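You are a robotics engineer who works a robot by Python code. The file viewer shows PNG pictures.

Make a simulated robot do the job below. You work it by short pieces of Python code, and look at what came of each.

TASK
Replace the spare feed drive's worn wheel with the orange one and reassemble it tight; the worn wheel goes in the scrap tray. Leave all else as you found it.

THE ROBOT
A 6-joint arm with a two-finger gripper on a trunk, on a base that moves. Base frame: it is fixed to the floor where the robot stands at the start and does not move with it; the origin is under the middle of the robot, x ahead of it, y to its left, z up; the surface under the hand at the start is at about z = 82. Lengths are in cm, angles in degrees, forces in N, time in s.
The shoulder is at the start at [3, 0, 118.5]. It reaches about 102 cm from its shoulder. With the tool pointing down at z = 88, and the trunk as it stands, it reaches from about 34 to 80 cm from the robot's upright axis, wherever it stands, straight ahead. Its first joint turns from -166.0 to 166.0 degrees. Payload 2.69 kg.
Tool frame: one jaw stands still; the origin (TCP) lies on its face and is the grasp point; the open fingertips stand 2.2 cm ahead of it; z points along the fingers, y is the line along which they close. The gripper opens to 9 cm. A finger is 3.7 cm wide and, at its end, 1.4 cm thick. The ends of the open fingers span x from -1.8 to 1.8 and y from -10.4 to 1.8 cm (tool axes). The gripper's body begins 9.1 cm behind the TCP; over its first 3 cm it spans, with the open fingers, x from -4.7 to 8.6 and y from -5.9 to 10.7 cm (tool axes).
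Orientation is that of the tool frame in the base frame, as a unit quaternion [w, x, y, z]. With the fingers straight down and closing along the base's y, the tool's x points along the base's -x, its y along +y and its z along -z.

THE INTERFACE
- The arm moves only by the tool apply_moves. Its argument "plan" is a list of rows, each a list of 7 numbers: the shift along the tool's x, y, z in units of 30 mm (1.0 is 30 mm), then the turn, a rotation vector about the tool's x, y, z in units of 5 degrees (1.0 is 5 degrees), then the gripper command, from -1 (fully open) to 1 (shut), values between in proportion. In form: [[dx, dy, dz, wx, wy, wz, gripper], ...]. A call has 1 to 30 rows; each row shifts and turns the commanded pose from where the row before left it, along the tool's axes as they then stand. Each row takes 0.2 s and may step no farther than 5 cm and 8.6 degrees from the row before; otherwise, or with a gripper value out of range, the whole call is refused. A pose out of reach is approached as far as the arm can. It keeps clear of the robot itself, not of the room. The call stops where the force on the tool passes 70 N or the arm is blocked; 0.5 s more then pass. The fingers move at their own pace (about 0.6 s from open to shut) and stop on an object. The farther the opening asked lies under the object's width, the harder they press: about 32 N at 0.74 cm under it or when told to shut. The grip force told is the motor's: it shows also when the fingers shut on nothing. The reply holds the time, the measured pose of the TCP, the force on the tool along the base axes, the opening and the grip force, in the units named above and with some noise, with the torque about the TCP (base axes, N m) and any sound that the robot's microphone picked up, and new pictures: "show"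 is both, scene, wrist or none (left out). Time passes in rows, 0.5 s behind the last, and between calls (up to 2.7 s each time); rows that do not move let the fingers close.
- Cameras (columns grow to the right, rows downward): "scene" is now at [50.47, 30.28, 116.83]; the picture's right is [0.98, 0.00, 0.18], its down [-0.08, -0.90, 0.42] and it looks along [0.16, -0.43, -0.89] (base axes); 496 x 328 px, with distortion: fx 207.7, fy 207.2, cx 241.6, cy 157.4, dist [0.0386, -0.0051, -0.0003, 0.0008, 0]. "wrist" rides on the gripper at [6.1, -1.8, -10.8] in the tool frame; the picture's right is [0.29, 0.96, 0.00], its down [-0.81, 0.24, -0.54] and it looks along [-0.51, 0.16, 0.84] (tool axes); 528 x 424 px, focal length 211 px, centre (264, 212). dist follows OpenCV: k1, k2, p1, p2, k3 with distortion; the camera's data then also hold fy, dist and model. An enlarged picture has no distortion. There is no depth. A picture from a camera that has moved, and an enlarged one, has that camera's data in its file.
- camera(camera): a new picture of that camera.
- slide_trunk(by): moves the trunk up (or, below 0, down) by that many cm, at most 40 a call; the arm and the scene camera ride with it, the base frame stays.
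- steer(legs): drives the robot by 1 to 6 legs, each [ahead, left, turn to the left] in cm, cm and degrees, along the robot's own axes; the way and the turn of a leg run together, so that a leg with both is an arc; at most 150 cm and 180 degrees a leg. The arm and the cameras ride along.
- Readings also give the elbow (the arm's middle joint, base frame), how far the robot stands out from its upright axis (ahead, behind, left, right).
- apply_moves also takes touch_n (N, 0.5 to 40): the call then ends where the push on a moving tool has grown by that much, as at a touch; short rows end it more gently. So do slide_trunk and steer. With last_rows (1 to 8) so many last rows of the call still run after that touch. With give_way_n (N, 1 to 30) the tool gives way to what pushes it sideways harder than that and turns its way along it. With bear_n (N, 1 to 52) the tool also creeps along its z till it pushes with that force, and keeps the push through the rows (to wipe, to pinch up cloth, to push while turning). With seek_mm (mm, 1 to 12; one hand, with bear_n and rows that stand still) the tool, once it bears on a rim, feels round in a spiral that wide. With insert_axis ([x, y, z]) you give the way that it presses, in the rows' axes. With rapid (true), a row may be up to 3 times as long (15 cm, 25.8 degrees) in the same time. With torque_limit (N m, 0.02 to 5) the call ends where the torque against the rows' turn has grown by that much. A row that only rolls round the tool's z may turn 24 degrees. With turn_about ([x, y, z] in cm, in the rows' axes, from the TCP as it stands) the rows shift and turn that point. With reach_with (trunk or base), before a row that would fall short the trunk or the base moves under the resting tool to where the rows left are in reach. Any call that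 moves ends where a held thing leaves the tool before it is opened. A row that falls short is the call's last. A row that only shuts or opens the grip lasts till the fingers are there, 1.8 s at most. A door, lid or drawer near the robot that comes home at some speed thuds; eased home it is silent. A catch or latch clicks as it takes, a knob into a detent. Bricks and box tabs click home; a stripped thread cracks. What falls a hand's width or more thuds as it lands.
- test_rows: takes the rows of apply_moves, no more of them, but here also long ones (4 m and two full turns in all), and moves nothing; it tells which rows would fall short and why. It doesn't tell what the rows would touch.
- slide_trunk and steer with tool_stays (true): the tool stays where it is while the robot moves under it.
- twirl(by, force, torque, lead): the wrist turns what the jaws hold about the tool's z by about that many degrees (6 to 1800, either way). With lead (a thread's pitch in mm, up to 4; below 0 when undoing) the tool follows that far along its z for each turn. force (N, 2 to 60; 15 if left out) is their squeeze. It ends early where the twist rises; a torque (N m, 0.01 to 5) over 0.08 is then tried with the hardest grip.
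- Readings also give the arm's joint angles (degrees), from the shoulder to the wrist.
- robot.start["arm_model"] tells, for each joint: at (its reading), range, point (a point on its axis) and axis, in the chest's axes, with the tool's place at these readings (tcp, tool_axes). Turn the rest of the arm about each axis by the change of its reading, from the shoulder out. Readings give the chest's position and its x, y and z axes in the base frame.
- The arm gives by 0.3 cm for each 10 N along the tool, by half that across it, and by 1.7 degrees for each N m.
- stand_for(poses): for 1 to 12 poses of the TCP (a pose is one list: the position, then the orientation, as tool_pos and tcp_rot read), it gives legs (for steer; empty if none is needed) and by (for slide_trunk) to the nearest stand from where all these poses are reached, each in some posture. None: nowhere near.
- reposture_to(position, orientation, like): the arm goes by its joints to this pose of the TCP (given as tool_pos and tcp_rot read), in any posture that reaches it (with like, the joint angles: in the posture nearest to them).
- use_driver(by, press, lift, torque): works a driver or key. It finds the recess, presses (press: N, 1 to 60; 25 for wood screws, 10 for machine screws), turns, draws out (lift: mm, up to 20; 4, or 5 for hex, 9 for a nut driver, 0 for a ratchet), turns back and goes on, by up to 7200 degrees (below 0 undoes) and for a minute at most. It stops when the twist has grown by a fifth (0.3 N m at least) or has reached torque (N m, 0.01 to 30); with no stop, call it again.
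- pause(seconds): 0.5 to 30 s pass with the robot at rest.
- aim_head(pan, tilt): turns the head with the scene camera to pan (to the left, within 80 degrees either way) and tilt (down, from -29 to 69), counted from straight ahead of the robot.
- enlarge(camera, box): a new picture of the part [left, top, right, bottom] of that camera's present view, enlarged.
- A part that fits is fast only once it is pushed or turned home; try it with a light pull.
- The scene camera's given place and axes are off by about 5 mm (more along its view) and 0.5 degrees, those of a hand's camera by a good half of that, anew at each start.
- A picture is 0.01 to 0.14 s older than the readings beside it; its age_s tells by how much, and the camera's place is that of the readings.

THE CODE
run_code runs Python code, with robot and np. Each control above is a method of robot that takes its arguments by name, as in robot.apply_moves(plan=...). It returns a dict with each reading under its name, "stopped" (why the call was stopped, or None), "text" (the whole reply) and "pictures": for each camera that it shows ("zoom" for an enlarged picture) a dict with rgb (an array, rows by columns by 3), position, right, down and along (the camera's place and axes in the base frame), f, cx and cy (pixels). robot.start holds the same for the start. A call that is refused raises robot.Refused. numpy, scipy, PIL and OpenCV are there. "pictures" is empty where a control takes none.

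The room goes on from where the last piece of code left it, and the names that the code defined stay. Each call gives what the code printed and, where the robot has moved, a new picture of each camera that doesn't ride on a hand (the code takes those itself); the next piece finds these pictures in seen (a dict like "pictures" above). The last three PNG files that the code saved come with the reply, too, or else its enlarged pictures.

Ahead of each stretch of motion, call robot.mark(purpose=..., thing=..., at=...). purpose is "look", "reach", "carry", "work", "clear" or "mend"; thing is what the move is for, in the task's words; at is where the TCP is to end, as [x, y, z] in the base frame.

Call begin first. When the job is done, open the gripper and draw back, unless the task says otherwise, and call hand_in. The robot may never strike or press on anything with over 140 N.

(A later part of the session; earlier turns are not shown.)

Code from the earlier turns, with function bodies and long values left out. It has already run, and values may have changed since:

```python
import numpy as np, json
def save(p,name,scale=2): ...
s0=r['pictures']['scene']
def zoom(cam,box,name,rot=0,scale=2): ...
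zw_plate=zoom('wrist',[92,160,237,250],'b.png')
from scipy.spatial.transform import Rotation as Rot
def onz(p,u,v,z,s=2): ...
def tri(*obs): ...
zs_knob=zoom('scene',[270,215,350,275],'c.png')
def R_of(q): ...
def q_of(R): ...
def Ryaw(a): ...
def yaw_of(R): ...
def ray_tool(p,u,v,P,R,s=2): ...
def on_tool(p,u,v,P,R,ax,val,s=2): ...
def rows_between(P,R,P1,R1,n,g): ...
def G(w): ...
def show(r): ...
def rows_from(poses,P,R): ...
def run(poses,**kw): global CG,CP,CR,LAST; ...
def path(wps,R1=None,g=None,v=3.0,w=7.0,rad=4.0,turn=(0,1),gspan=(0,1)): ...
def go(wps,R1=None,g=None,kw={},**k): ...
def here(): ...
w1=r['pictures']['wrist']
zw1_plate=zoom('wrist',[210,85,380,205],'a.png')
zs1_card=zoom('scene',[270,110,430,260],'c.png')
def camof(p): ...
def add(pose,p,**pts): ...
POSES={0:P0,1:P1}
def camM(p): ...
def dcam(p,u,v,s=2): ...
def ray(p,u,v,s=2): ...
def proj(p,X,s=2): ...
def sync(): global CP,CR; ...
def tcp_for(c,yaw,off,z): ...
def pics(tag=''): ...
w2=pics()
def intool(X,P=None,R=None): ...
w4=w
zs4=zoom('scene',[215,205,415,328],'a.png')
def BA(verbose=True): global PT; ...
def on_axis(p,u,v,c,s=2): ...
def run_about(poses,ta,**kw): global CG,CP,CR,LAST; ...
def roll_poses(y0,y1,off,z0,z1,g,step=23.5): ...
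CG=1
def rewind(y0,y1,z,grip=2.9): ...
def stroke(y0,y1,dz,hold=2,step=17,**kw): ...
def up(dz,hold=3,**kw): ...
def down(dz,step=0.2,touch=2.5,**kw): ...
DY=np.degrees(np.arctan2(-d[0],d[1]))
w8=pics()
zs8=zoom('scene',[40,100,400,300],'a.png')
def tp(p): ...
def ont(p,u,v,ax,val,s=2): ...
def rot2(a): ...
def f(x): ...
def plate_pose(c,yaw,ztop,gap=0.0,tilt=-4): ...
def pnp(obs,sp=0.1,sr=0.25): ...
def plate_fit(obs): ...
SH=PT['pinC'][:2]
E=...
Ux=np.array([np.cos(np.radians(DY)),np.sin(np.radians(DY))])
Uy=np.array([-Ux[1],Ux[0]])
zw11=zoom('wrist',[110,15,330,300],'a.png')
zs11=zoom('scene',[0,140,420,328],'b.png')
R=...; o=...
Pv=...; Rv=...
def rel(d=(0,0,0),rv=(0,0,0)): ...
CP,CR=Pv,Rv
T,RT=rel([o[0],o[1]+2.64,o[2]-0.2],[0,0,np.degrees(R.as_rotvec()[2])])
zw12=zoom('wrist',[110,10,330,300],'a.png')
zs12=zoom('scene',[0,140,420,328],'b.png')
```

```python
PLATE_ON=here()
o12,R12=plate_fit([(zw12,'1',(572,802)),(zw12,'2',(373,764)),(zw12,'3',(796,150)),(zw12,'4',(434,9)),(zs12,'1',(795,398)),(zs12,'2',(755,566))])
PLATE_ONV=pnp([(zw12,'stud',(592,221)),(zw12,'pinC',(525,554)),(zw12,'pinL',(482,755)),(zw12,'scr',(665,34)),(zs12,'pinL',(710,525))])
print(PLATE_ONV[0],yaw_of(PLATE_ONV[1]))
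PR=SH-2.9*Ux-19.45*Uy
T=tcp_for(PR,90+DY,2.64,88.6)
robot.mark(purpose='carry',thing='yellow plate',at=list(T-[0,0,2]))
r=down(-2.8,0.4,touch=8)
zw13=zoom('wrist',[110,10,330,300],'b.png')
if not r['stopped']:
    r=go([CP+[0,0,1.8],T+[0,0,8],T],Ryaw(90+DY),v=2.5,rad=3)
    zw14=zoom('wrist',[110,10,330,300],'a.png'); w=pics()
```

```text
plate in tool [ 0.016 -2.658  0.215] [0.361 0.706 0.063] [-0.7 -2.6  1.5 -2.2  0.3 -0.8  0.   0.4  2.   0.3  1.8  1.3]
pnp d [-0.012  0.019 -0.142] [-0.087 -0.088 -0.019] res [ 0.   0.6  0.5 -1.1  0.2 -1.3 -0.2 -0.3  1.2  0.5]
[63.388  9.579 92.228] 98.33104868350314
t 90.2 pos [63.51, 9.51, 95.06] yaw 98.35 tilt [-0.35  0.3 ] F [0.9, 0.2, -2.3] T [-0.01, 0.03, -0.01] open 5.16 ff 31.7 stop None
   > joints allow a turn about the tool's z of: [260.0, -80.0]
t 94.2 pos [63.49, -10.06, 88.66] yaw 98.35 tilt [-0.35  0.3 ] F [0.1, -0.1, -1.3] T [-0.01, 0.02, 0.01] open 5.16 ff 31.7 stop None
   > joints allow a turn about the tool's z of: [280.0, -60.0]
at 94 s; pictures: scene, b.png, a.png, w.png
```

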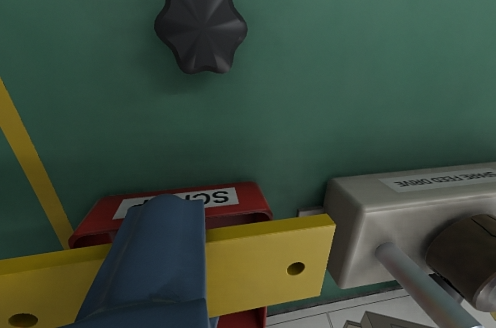

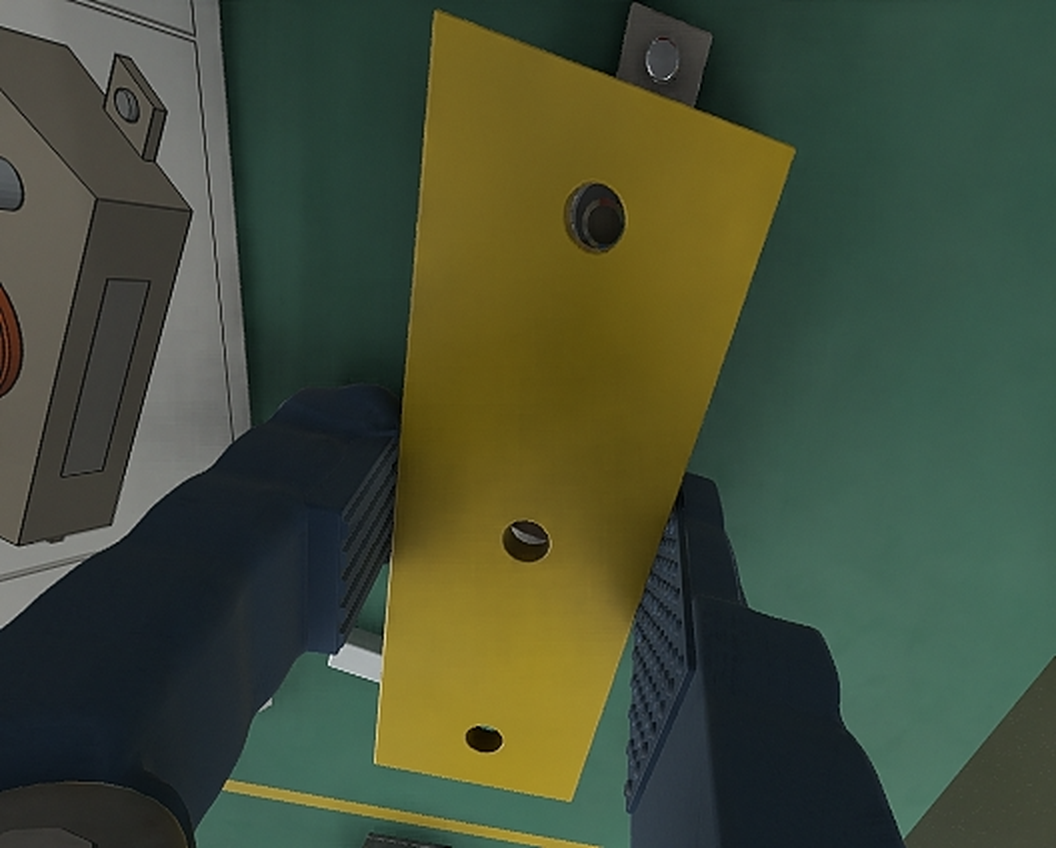

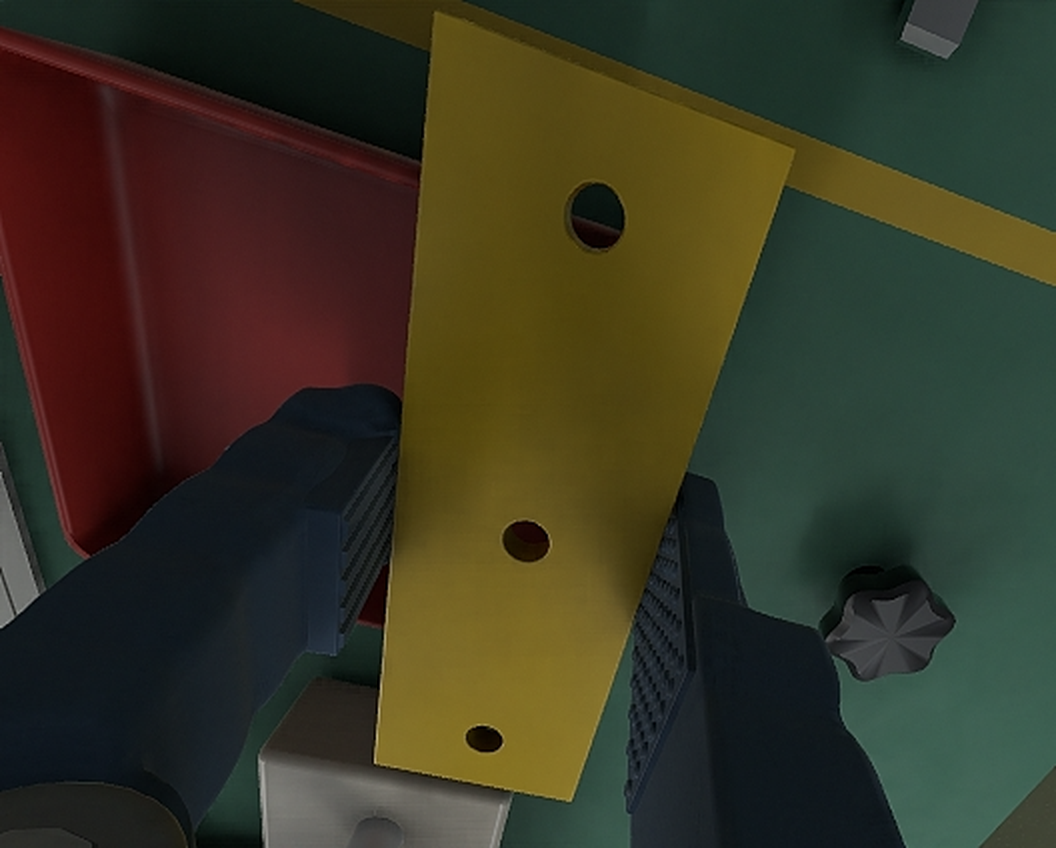

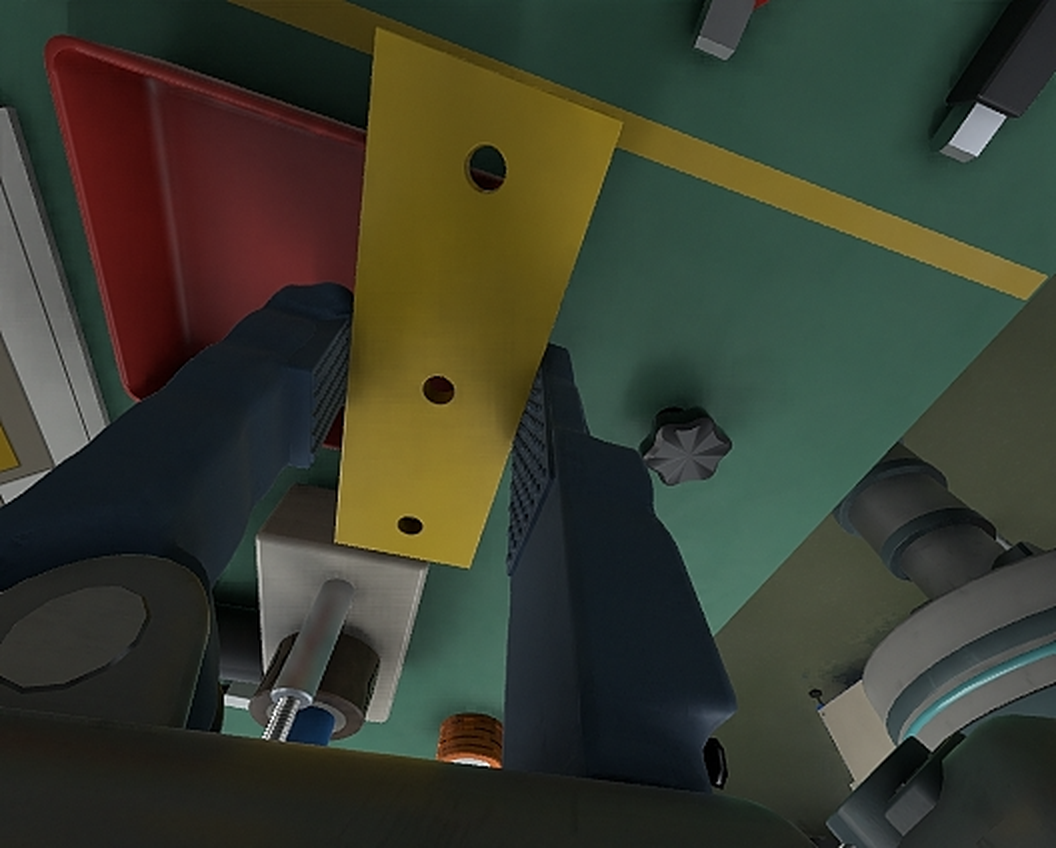

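```python
def uv_(X): return np.array([(X[:2]-SH)@Ux,(X[:2]-SH)@Uy])
sc=seen['scene']
fr=uv_(onz(sc,235,212,85.5,1)); print('front rim',fr,'left rim',uv_(onz(sc,267,318,85.5,1)),'right rim',uv_(onz(sc,68,243,85.5,1)),'back',uv_(onz(w,85,230,85.5)))
P,R=here(); pc=uv_(P+R.apply(o12)); print('plate centre',pc)
assert 1.0<pc[0]-fr[0]<2.2
r=down(2.8,0.2,touch=3)
```

```text
front rim [ -4.408 -16.385] left rim [  6.68  -13.983] right rim [ -3.833 -25.039] back [  8.599 -20.15 ]
plate centre [ -2.65  -19.445]
t 97.2 pos [63.44, -10.13, 86.71] yaw 98.35 tilt [-0.19  0.31] F [-0.7, -0.1, -2.0] T [-0.01, 0.04, 0.01] open 5.16 ff 31.5 stop stopped in row 12: the force on the tool changed by as much as was asked; the commanded pose now lies on the row's line, as far along as the tool got
   > joints allow a turn about the tool's z of: [280.0, -60.0]
   > stopped in row 12: the force on the tool changed by as much as was asked; the commanded pose now lies on the row's line, as far along as the tool got
at 97 s; pictures: scene
```

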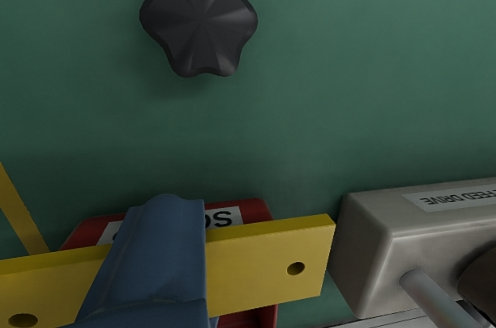

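```python
PLATE_SET=here(); CR=Ryaw(90+DY)
robot.mark(purpose='clear',thing='yellow plate',at=list(CP+[0,0,5]))
p0=CP-[0,0,0.08]; p=p0+CR.apply([0,0.5,0])
r=run([(p0,CR,CG),(p0,CR,G(6.3)),(p,CR,G(6.3))])
P15,R15=here()
zw15=zoom('wrist',[110,10,330,300],'b.png')
T=tcp_for(SH,90+DY,1.8,97.5)
robot.mark(purpose='reach',thing='blue spacer',at=list(tcp_for(SH,90+DY,1.3,91.6)))
r=go([CP+[0,0,12],T+[0,-5,1.2],T],Ryaw(90+DY),G(3.8),gspan=(0.3,0.8),rad=6)
P16,R16=here(); POSES[16]=P16
w16=pics()
zw16=zoom('wrist',[170,90,300,200],'a.png')
```

```text
t 98.3 pos [62.85, -10.14, 86.67] yaw 98.35 tilt [-0.19  0.31] F [-0.4, 0.7, 0.5] T [0.0, -0.01, 0.0] open 6.24 ff 0.1 stop None
   > joints allow a turn about the tool's z of: [280.0, -60.0]
t 102.1 pos [64.06, 9.57, 97.38] yaw 98.35 tilt [ 0.01 -0.16] F [0.0, 0.0, 0.1] T [0.03, -0.01, 0.01] open 3.83 ff 0.1 stop None
   > joints allow a turn about the tool's z of: [260.0, -80.0]
at 102 s; pictures: scene, b.png, w.png, a.png
```

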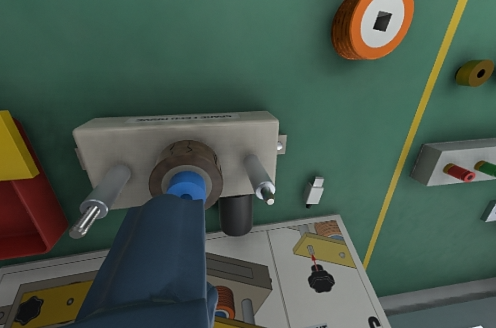

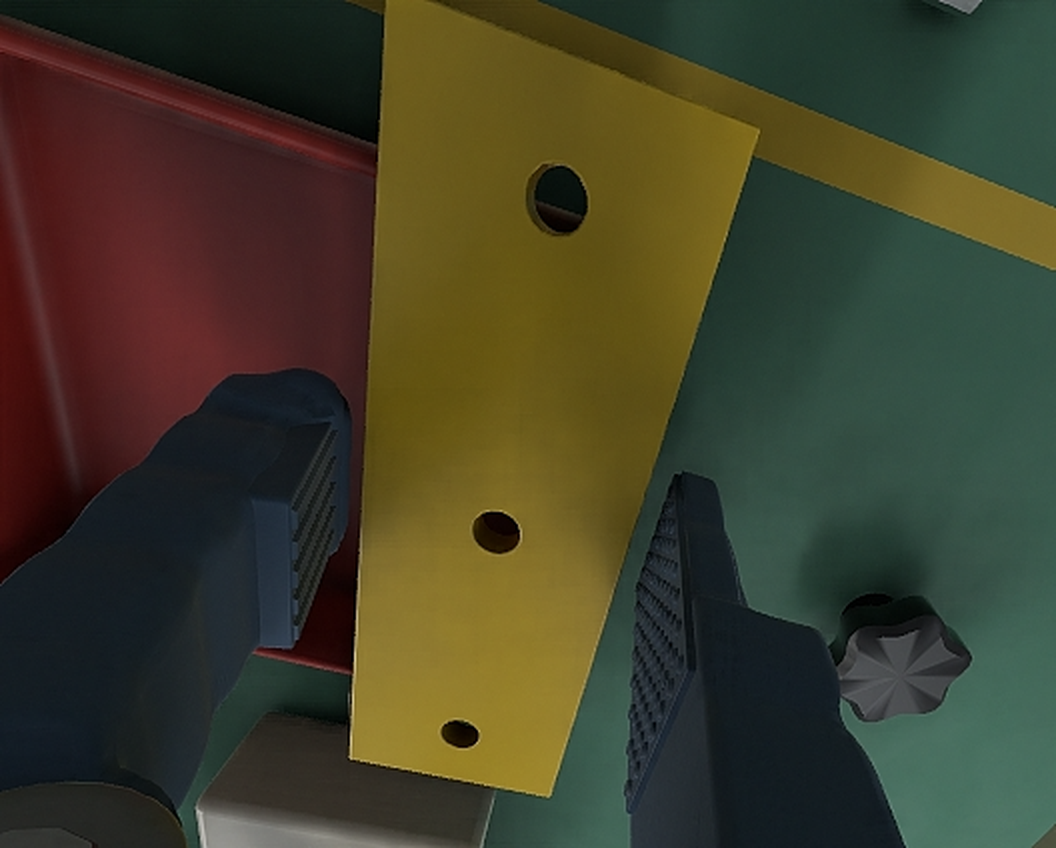

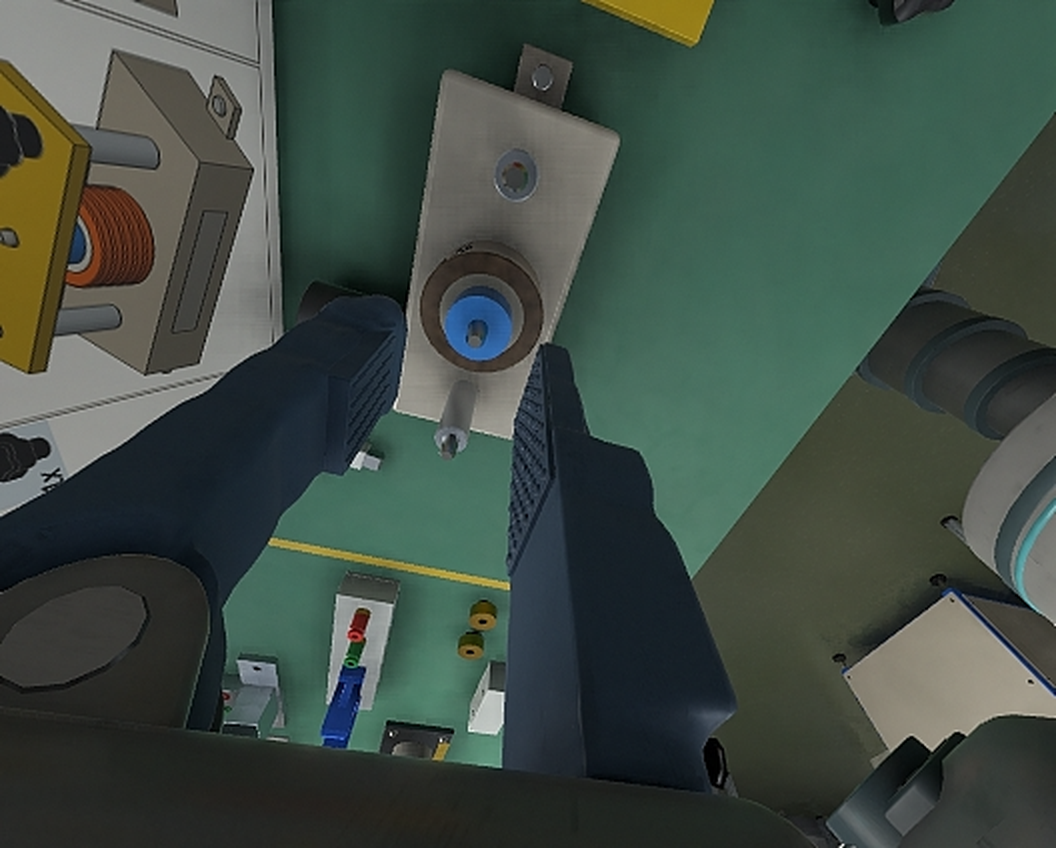

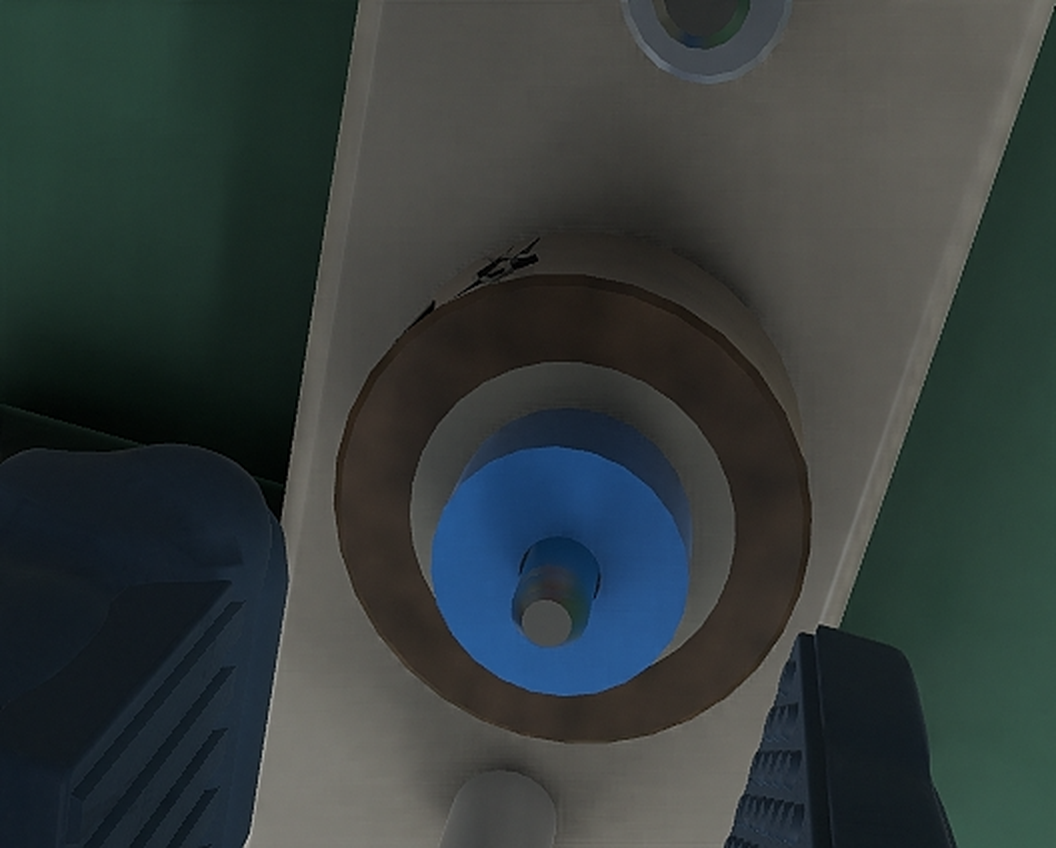

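```python
zs16=zoom('scene',[135,130,290,220],'a.png')
def circ(pts):
    pts=np.array(pts)[:,:2]; A=np.c_[2*pts,np.ones(len(pts))]; s=np.linalg.lstsq(A,(pts**2).sum(1),rcond=None)[0]
    r=np.sqrt(s[2]+s[0]**2+s[1]**2); return s[:2],round(float(r),3),round(float(np.std(np.linalg.norm(pts-s[:2],axis=1))),3)
print('pin',onz(zw16,546,623,PT['pinC'][2]),SH)
for z in (90.8,91.0,91.2): print('spacer',z,circ([onz(zw16,*q,z) for q in [(555,446),(431,565),(689,578),(565,696),(470,473),(650,483),(470,655),(655,660)]]))
for z in (89.1,89.3,89.5): print('hub',z,circ([onz(zw16,*q,z) for q in [(568,361),(411,505),(736,525),(690,408),(455,407)]]),circ([onz(zw16,*q,z-0.1) for q in [(565,274),(335,495),(811,520),(580,743)]]),np.linalg.norm(onz(zw16,570,408,z)[:2]-SH))
```

```text
pin [65.991 10.032 92.459] [65.958  9.936]
spacer 90.8 (array([65.975, 10.113]), 1.442, 0.011)
spacer 91.0 (array([65.983, 10.039]), 1.426, 0.011)
spacer 91.2 (array([65.992,  9.965]), 1.41, 0.011)
hub 89.1 (array([65.954, 10.112]), 1.95, 0.023) (array([65.97 , 10.145]), 2.866, 0.004) 1.2477751633339338
hub 89.3 (array([65.962, 10.044]), 1.93, 0.023) (array([65.978, 10.077]), 2.837, 0.004) 1.2969886771950916
hub 89.5 (array([65.97 ,  9.977]), 1.91, 0.023) (array([65.985, 10.009]), 2.807, 0.004) 1.3465976269349476
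at 102 s; pictures: a.png
```

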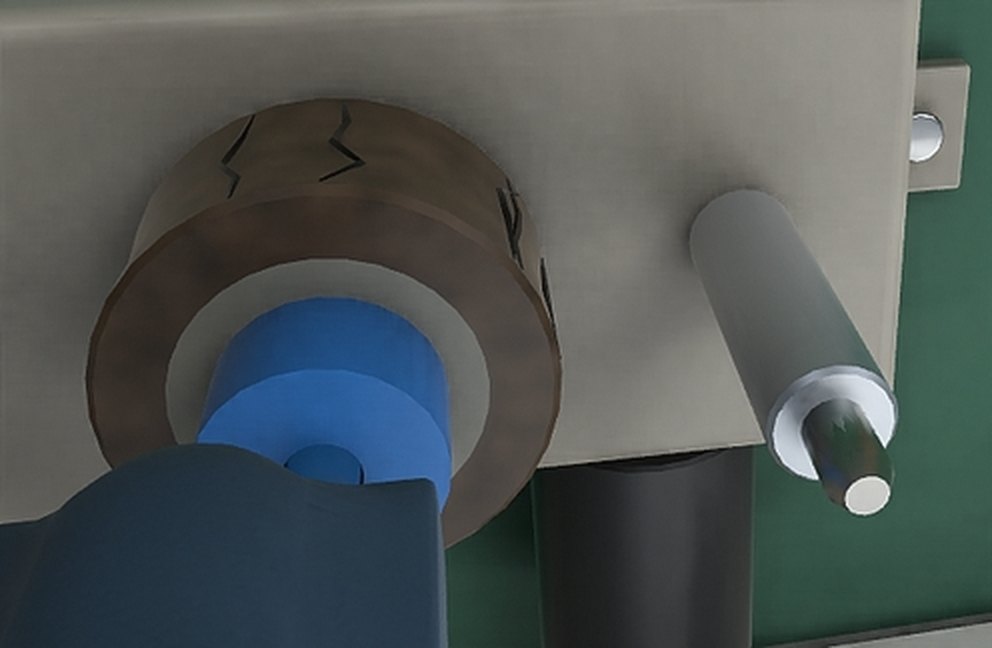

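```python
Pv,Rv=pnp([(zw16,'pinC',(546,623)),(w16,'stud',(514,176)),(w16,'pinL',(447,452)),(w16,'scr',(541,77)),(zs16,'pinL',(868,495))])
def wp(p,P,R):
    q=tp(p); q.update(position=P+R.apply(q['position']),right=R.apply(q['right']),down=R.apply(q['down']),along=R.apply(q['along'])); return q
q16=wp(zs16,Pv,Rv)
for z in (89.2,89.35,89.5): print('hub',z,circ([onz(q16,*q,z) for q in [(325,258),(166,385),(490,390),(215,295),(440,296)]]),np.linalg.norm(onz(q16,328,297,z)[:2]-SH))
for z in (90.9,91.05,91.2): print('sp',z,[np.linalg.norm(onz(q16,*q,z)[:2]-SH) for q in [(325,369),(200,435),(445,465)]])
CP,CR=Pv,Rv
T=tcp_for(SH,90+DY,1.9,91.8)
robot.mark(purpose='reach',thing='blue spacer',at=list(T))
r=go([T],Ryaw(90+DY),G(3.8),v=1.5)
zw17=zoom('wrist',[150,70,330,280],'a.png')
zs17=zoom('scene',[0,140,420,328],'b.png')
print(T)
```

```text
pnp d [-0.12  -0.028  0.055] [ 0.177  0.125 -0.132] res [ 0.6 -2.9  0.3  0.9 -0.1  2.1  0.6 -0.6  2.1  0.2]
hub 89.2 (array([66.092,  9.839]), 1.942, 0.006) 1.297394782328609
hub 89.35 (array([65.996,  9.845]), 1.922, 0.006) 1.3771293812487677
hub 89.5 (array([65.9  ,  9.851]), 1.902, 0.006) 1.457060547511111
sp 90.9 [np.float64(1.32743464591337), np.float64(1.4708357315618628), np.float64(1.25248321264552)]
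sp 91.05 [np.float64(1.4182366420419146), np.float64(1.4851157418581502), np.float64(1.2553022591489267)]
sp 91.2 [np.float64(1.5091609010931752), np.float64(1.5064617009266974), np.float64(1.2670817256991487)]
t 103.6 pos [64.21, 9.78, 91.85] yaw 98.35 tilt [-0.15 -0.17] F [-1.3, -0.3, -0.2] T [-0.01, 0.03, -0.03] open 3.83 ff 0.0 stop None
   > joints allow a turn about the tool's z of: [260.0, -80.0]
[64.078  9.663 91.8  ]
at 104 s; pictures: scene, a.png, b.png
```

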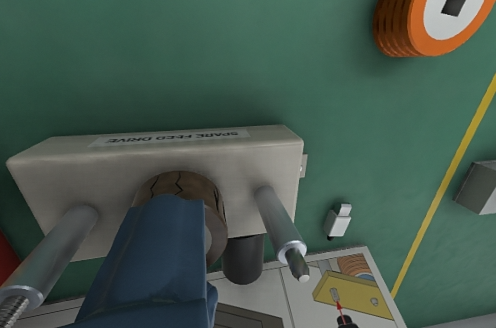

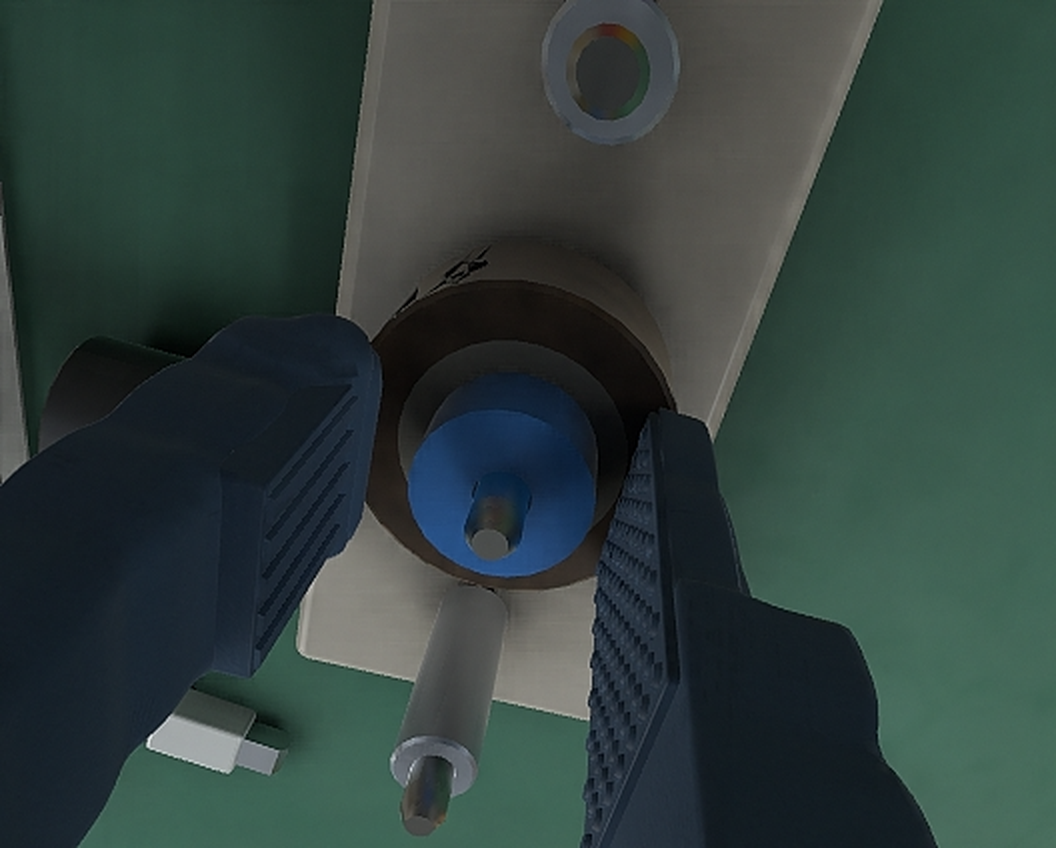

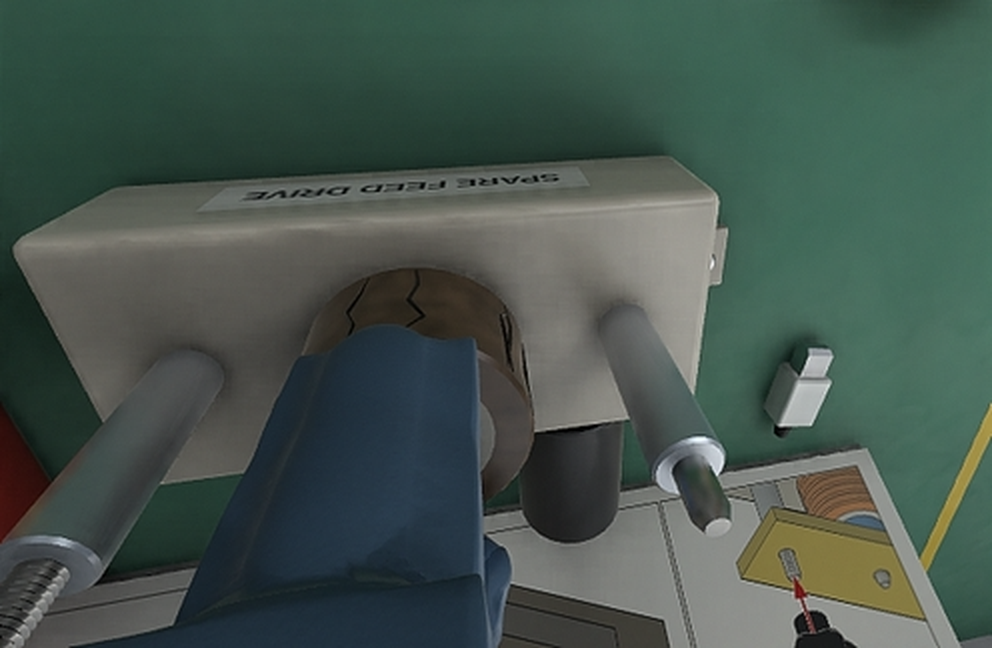

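```python
Pv,Rv=pnp([(zw17,'pinC',(490,544)),(zw17,'stud',(607,72)),(zw17,'pinL',(420,825)),(zs17,'pinL',(719,528))])
print(Pv,yaw_of(Rv),intool(PT['pinC'],Pv,Rv))
CP,CR=Pv,Rv
T=tcp_for(SH,90+DY,1.47,91.6)
robot.mark(purpose='reach',thing='blue spacer',at=list(T))
RT=Ryaw(90+DY)
r=run(path([T],RT,G(3.25))+[(T,RT,G(2.35))]*3)
zw18=zoom('wrist',[150,70,330,280],'a.png')
zs18=zoom('scene',[0,140,420,328],'b.png')
print(T)
```

```text
pnp d [-0.15   0.05  -0.133] [ 0.056  0.009 -0.123] res [ 0.3 -0.9  0.1  0.2 -0.  -0.6  1.3  0.2]
[64.06   9.83  91.717] 98.22725190432264 [ 0.168 -1.891 -0.747]
t 105.2 pos [64.62, 9.7, 91.56] yaw 98.35 tilt [0.21 0.42] F [2.6, -0.9, 0.4] T [-0.02, 0.0, -0.02] open 2.58 ff 9.2 stop None
   > mean force: [2.46, -0.62, 0.39]
   > joints allow a turn about the tool's z of: [260.0, -80.0]
[64.504  9.725 91.6  ]
at 105 s; pictures: scene, a.png, b.png
```

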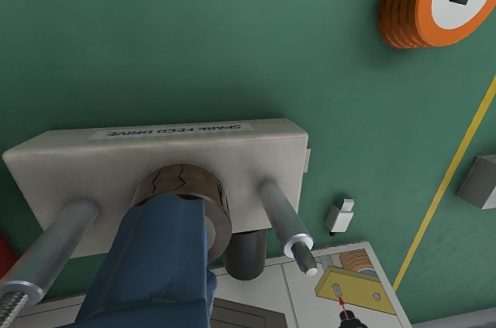

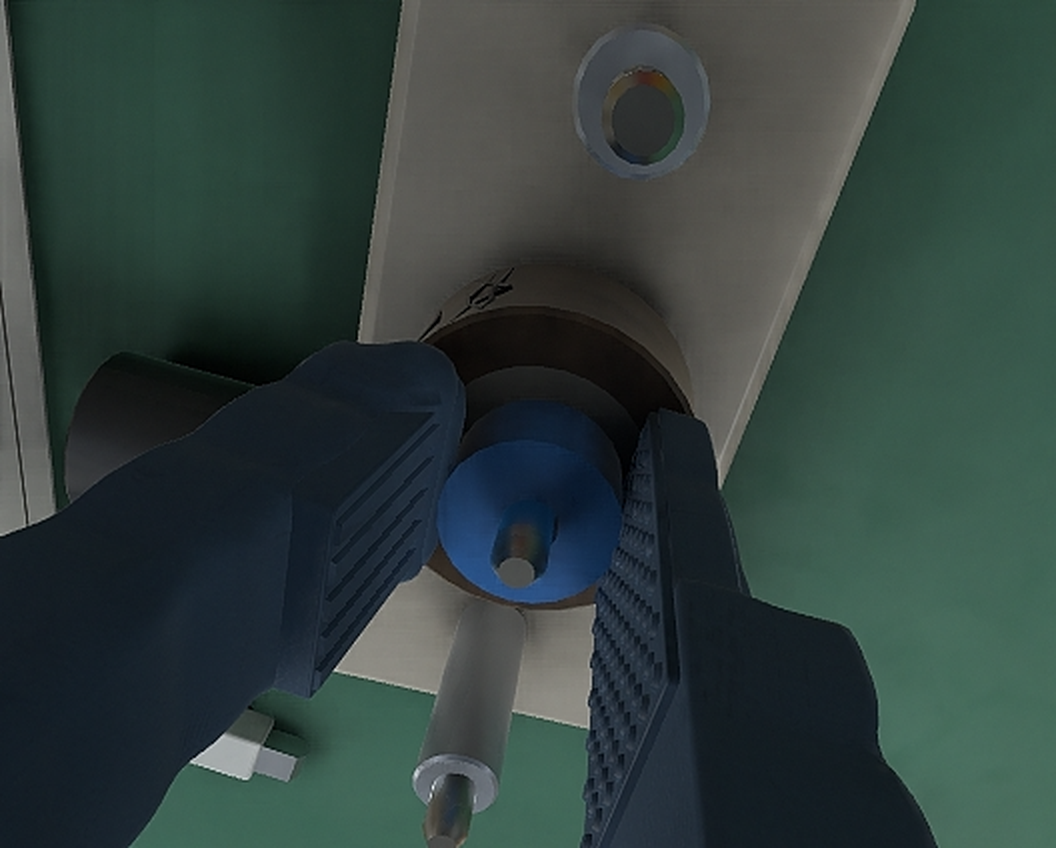

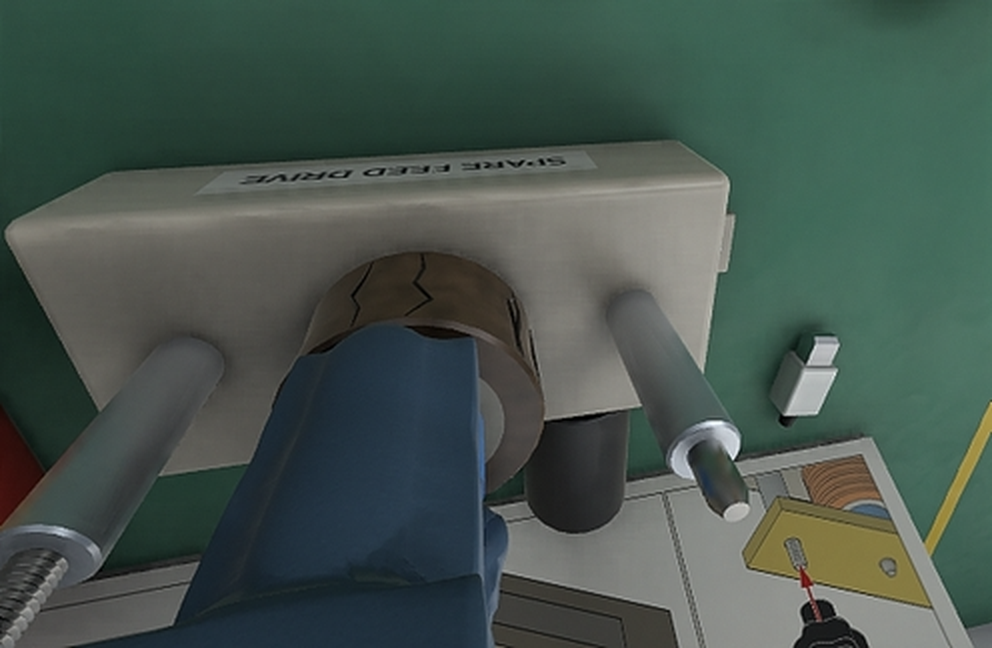

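```python
zw19=zoom('wrist',[190,145,290,225],'a.png')
print([ont(zw18,*q,2,0.9) for q in [(466,420),(437,520)]])
Pv,Rv=pnp([(zw18,'pinC',(516,572)),(zw18,'stud',(642,120)),(zs18,'pinL',(737,512))]); print(Pv,intool(PT['pinC'],Pv,Rv))
print(circ([ont(zw18,*q,2,Pv[2]-91.05) for q in [(530,440),(438,515),(623,525),(533,602),(470,460),(596,466)]]))
```

```text
[array([ 1.098, -2.672,  0.9  ]), array([-0.667, -2.786,  0.9  ])]
pnp d [-0.088 -0.056  0.027] [ 0.21   0.    -0.125] res [ 0.1 -1.1  0.2  0.1  1.1  0.3]
[64.532  9.644 91.587] [-0.093 -1.458 -0.863]
(array([-0.14 , -1.361]), 1.399, 0.014)
at 105 s; pictures: a.png
```

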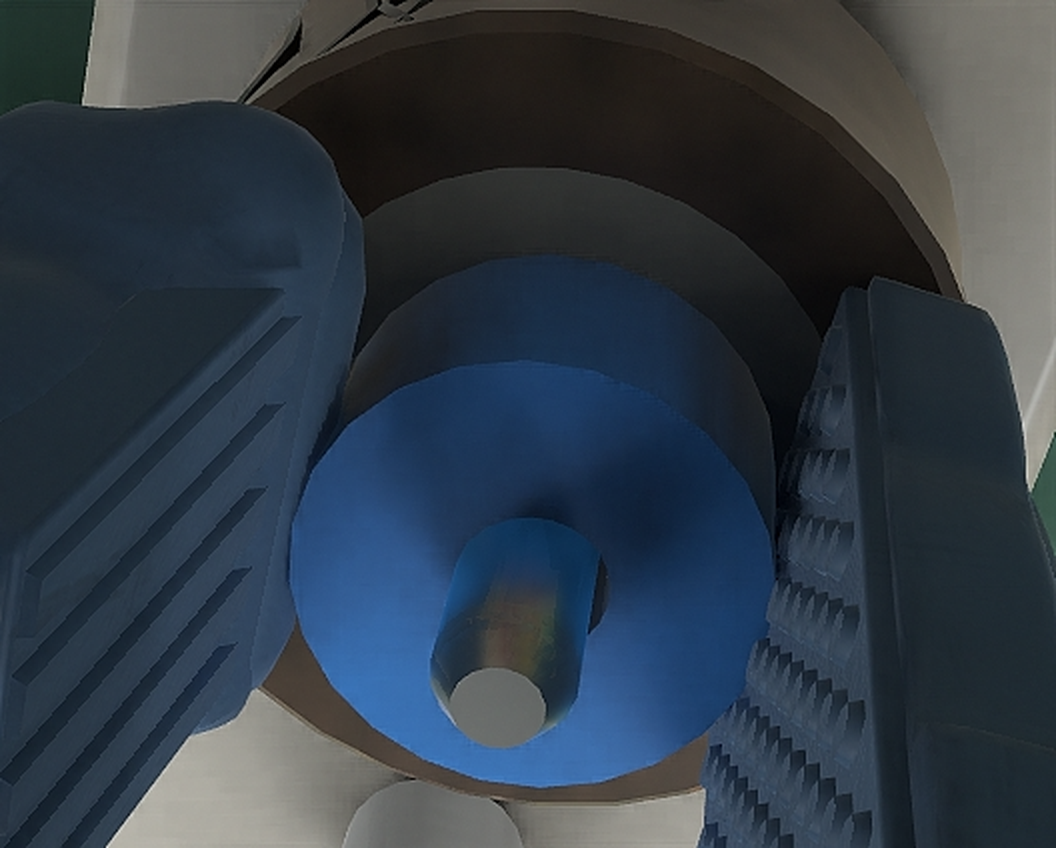

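```python
SPACER_ON=(Pv,Rv)
SS=np.array([55.0,8.4]); T=tcp_for(SS,90+DY,1.4,85.3)
robot.mark(purpose='carry',thing='blue spacer',at=list(T-[0,0,1.05]))
r=down(-3.6,0.45,touch=8)
zw20=zoom('wrist',[190,145,290,225],'b.png')
if not r['stopped']:
    r=go([CP+[0,0,2.0],T+[0,0,11],T],Ryaw(90+DY),v=2.5,rad=4)
    if not r['stopped']:
        r=down(1.6,0.16,touch=2.5)
    zw21=zoom('wrist',[190,145,290,225],'a.png')
```

```text
t 107.2 pos [64.71, 9.77, 95.29] yaw 98.35 tilt [0.05 0.41] F [-1.1, -0.5, 0.7] T [0.05, 0.02, -0.01] open 2.58 ff 8.9 stop None
   > joints allow a turn about the tool's z of: [260.0, -80.0]
t 109.8 pos [53.58, 8.13, 85.32] yaw 98.35 tilt [0.05 0.41] F [-1.5, 0.4, 0.1] T [-0.02, -0.02, 0.0] open 2.58 ff 9.4 stop None
   > joints allow a turn about the tool's z of: [260.0, -80.0]
t 112.1 pos [53.89, 8.14, 84.33] yaw 98.27 tilt [0.13 0.5 ] F [0.1, -0.2, 0.2] T [-0.02, 0.01, 0.03] open 2.58 ff 8.9 stop stopped in row 9: the force on the tool changed by as much as was asked; the commanded pose now lies on the row's line, as far along as the tool got
   > joints allow a turn about the tool's z of: [260.0, -80.0]
   > stopped in row 9: the force on the tool changed by as much as was asked; the commanded pose now lies on the row's line, as far along as the tool got
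at 112 s; pictures: scene, b.png, a.png
```

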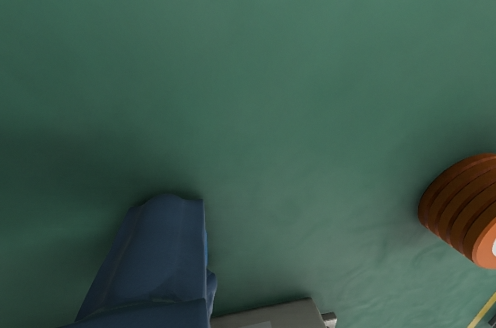

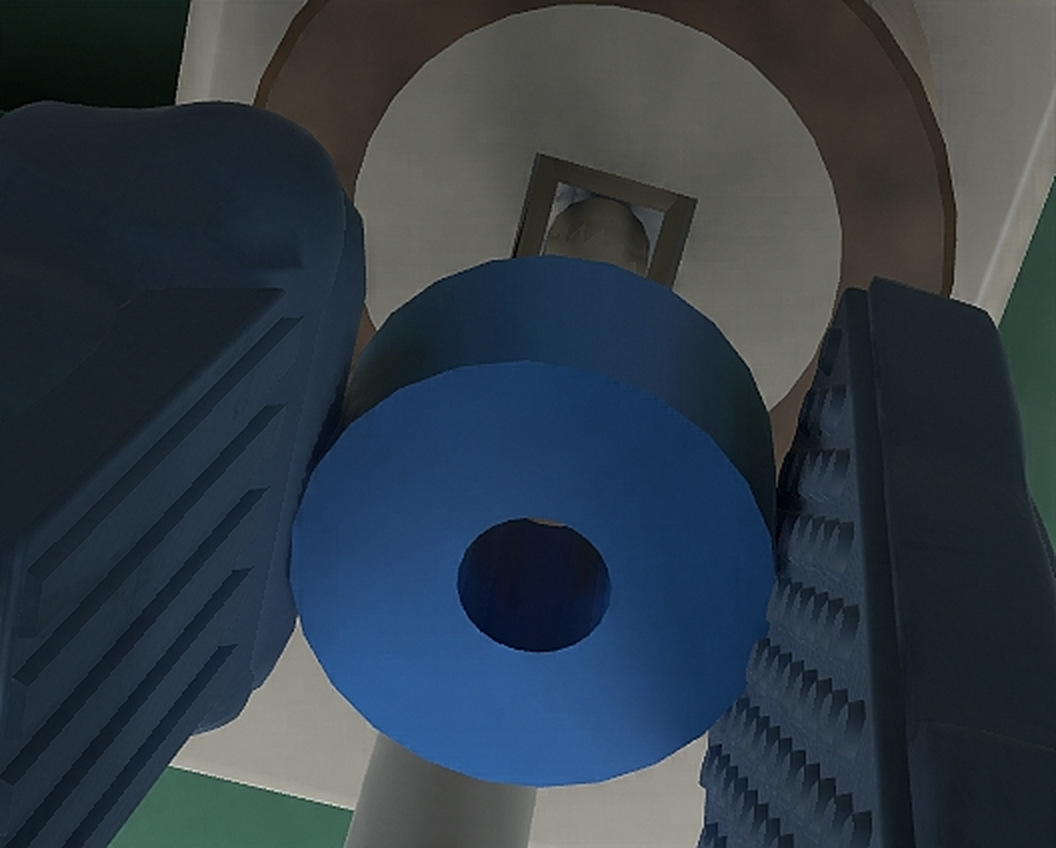

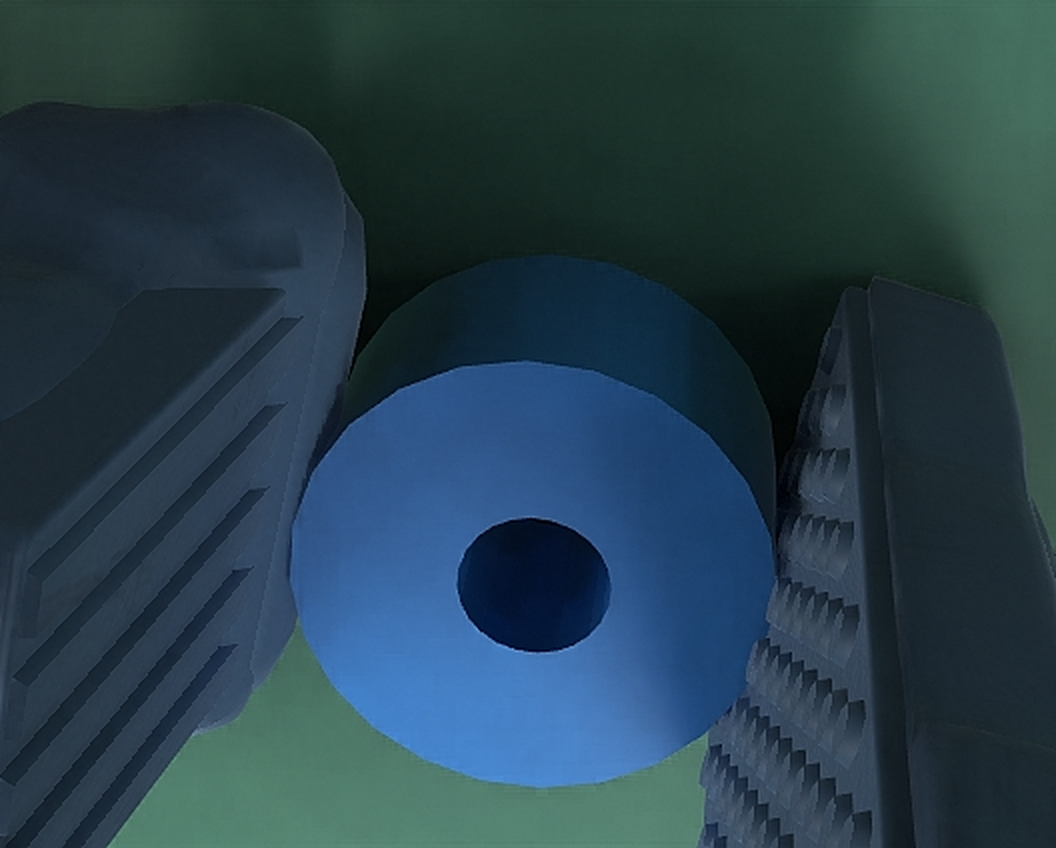

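```python
SPACER_SET=here(); CR=Ryaw(90+DY)
robot.mark(purpose='clear',thing='blue spacer',at=list(CP+[0,0,5]))
p=CP+CR.apply([0,0.45,-0.15])
r=run([(CP.copy(),CR,G(3.7)),(p,CR,G(3.7))])
P22,R22=here(); zw22=zoom('wrist',[190,145,290,225],'b.png')
T=tcp_for(SH,90+DY,3.3,96.5)
robot.mark(purpose='reach',thing='worn wheel',at=list(tcp_for(SH,90+DY,2.8,89.5)))
r=go([CP+[0,0,12.5],T+[-2,0,1.0],T],Ryaw(90+DY),G(6.8),gspan=(0.25,0.8),rad=6)
P23,R23=here(); POSES[23]=P23
w23=pics()
zw23=zoom('wrist',[175,115,270,190],'a.png')
zs23=zoom('scene',[60,100,300,260],'c.png')
```

```text
t 113.9 pos [53.42, 8.07, 84.26] yaw 98.35 tilt [0.14 0.33] F [0.0, -0.1, -0.3] T [-0.02, 0.01, -0.02] open 3.73 ff 0.0 stop None
   > joints allow a turn about the tool's z of: [260.0, -80.0]
t 117.0 pos [62.48, 9.62, 96.35] yaw 98.35 tilt [0.3  0.35] F [0.2, 0.4, -0.2] T [0.02, 0.0, -0.01] open 6.96 ff 0.1 stop None
   > joints allow a turn about the tool's z of: [260.0, -80.0]
at 117 s; pictures: scene, w.png, a.png, c.png
```

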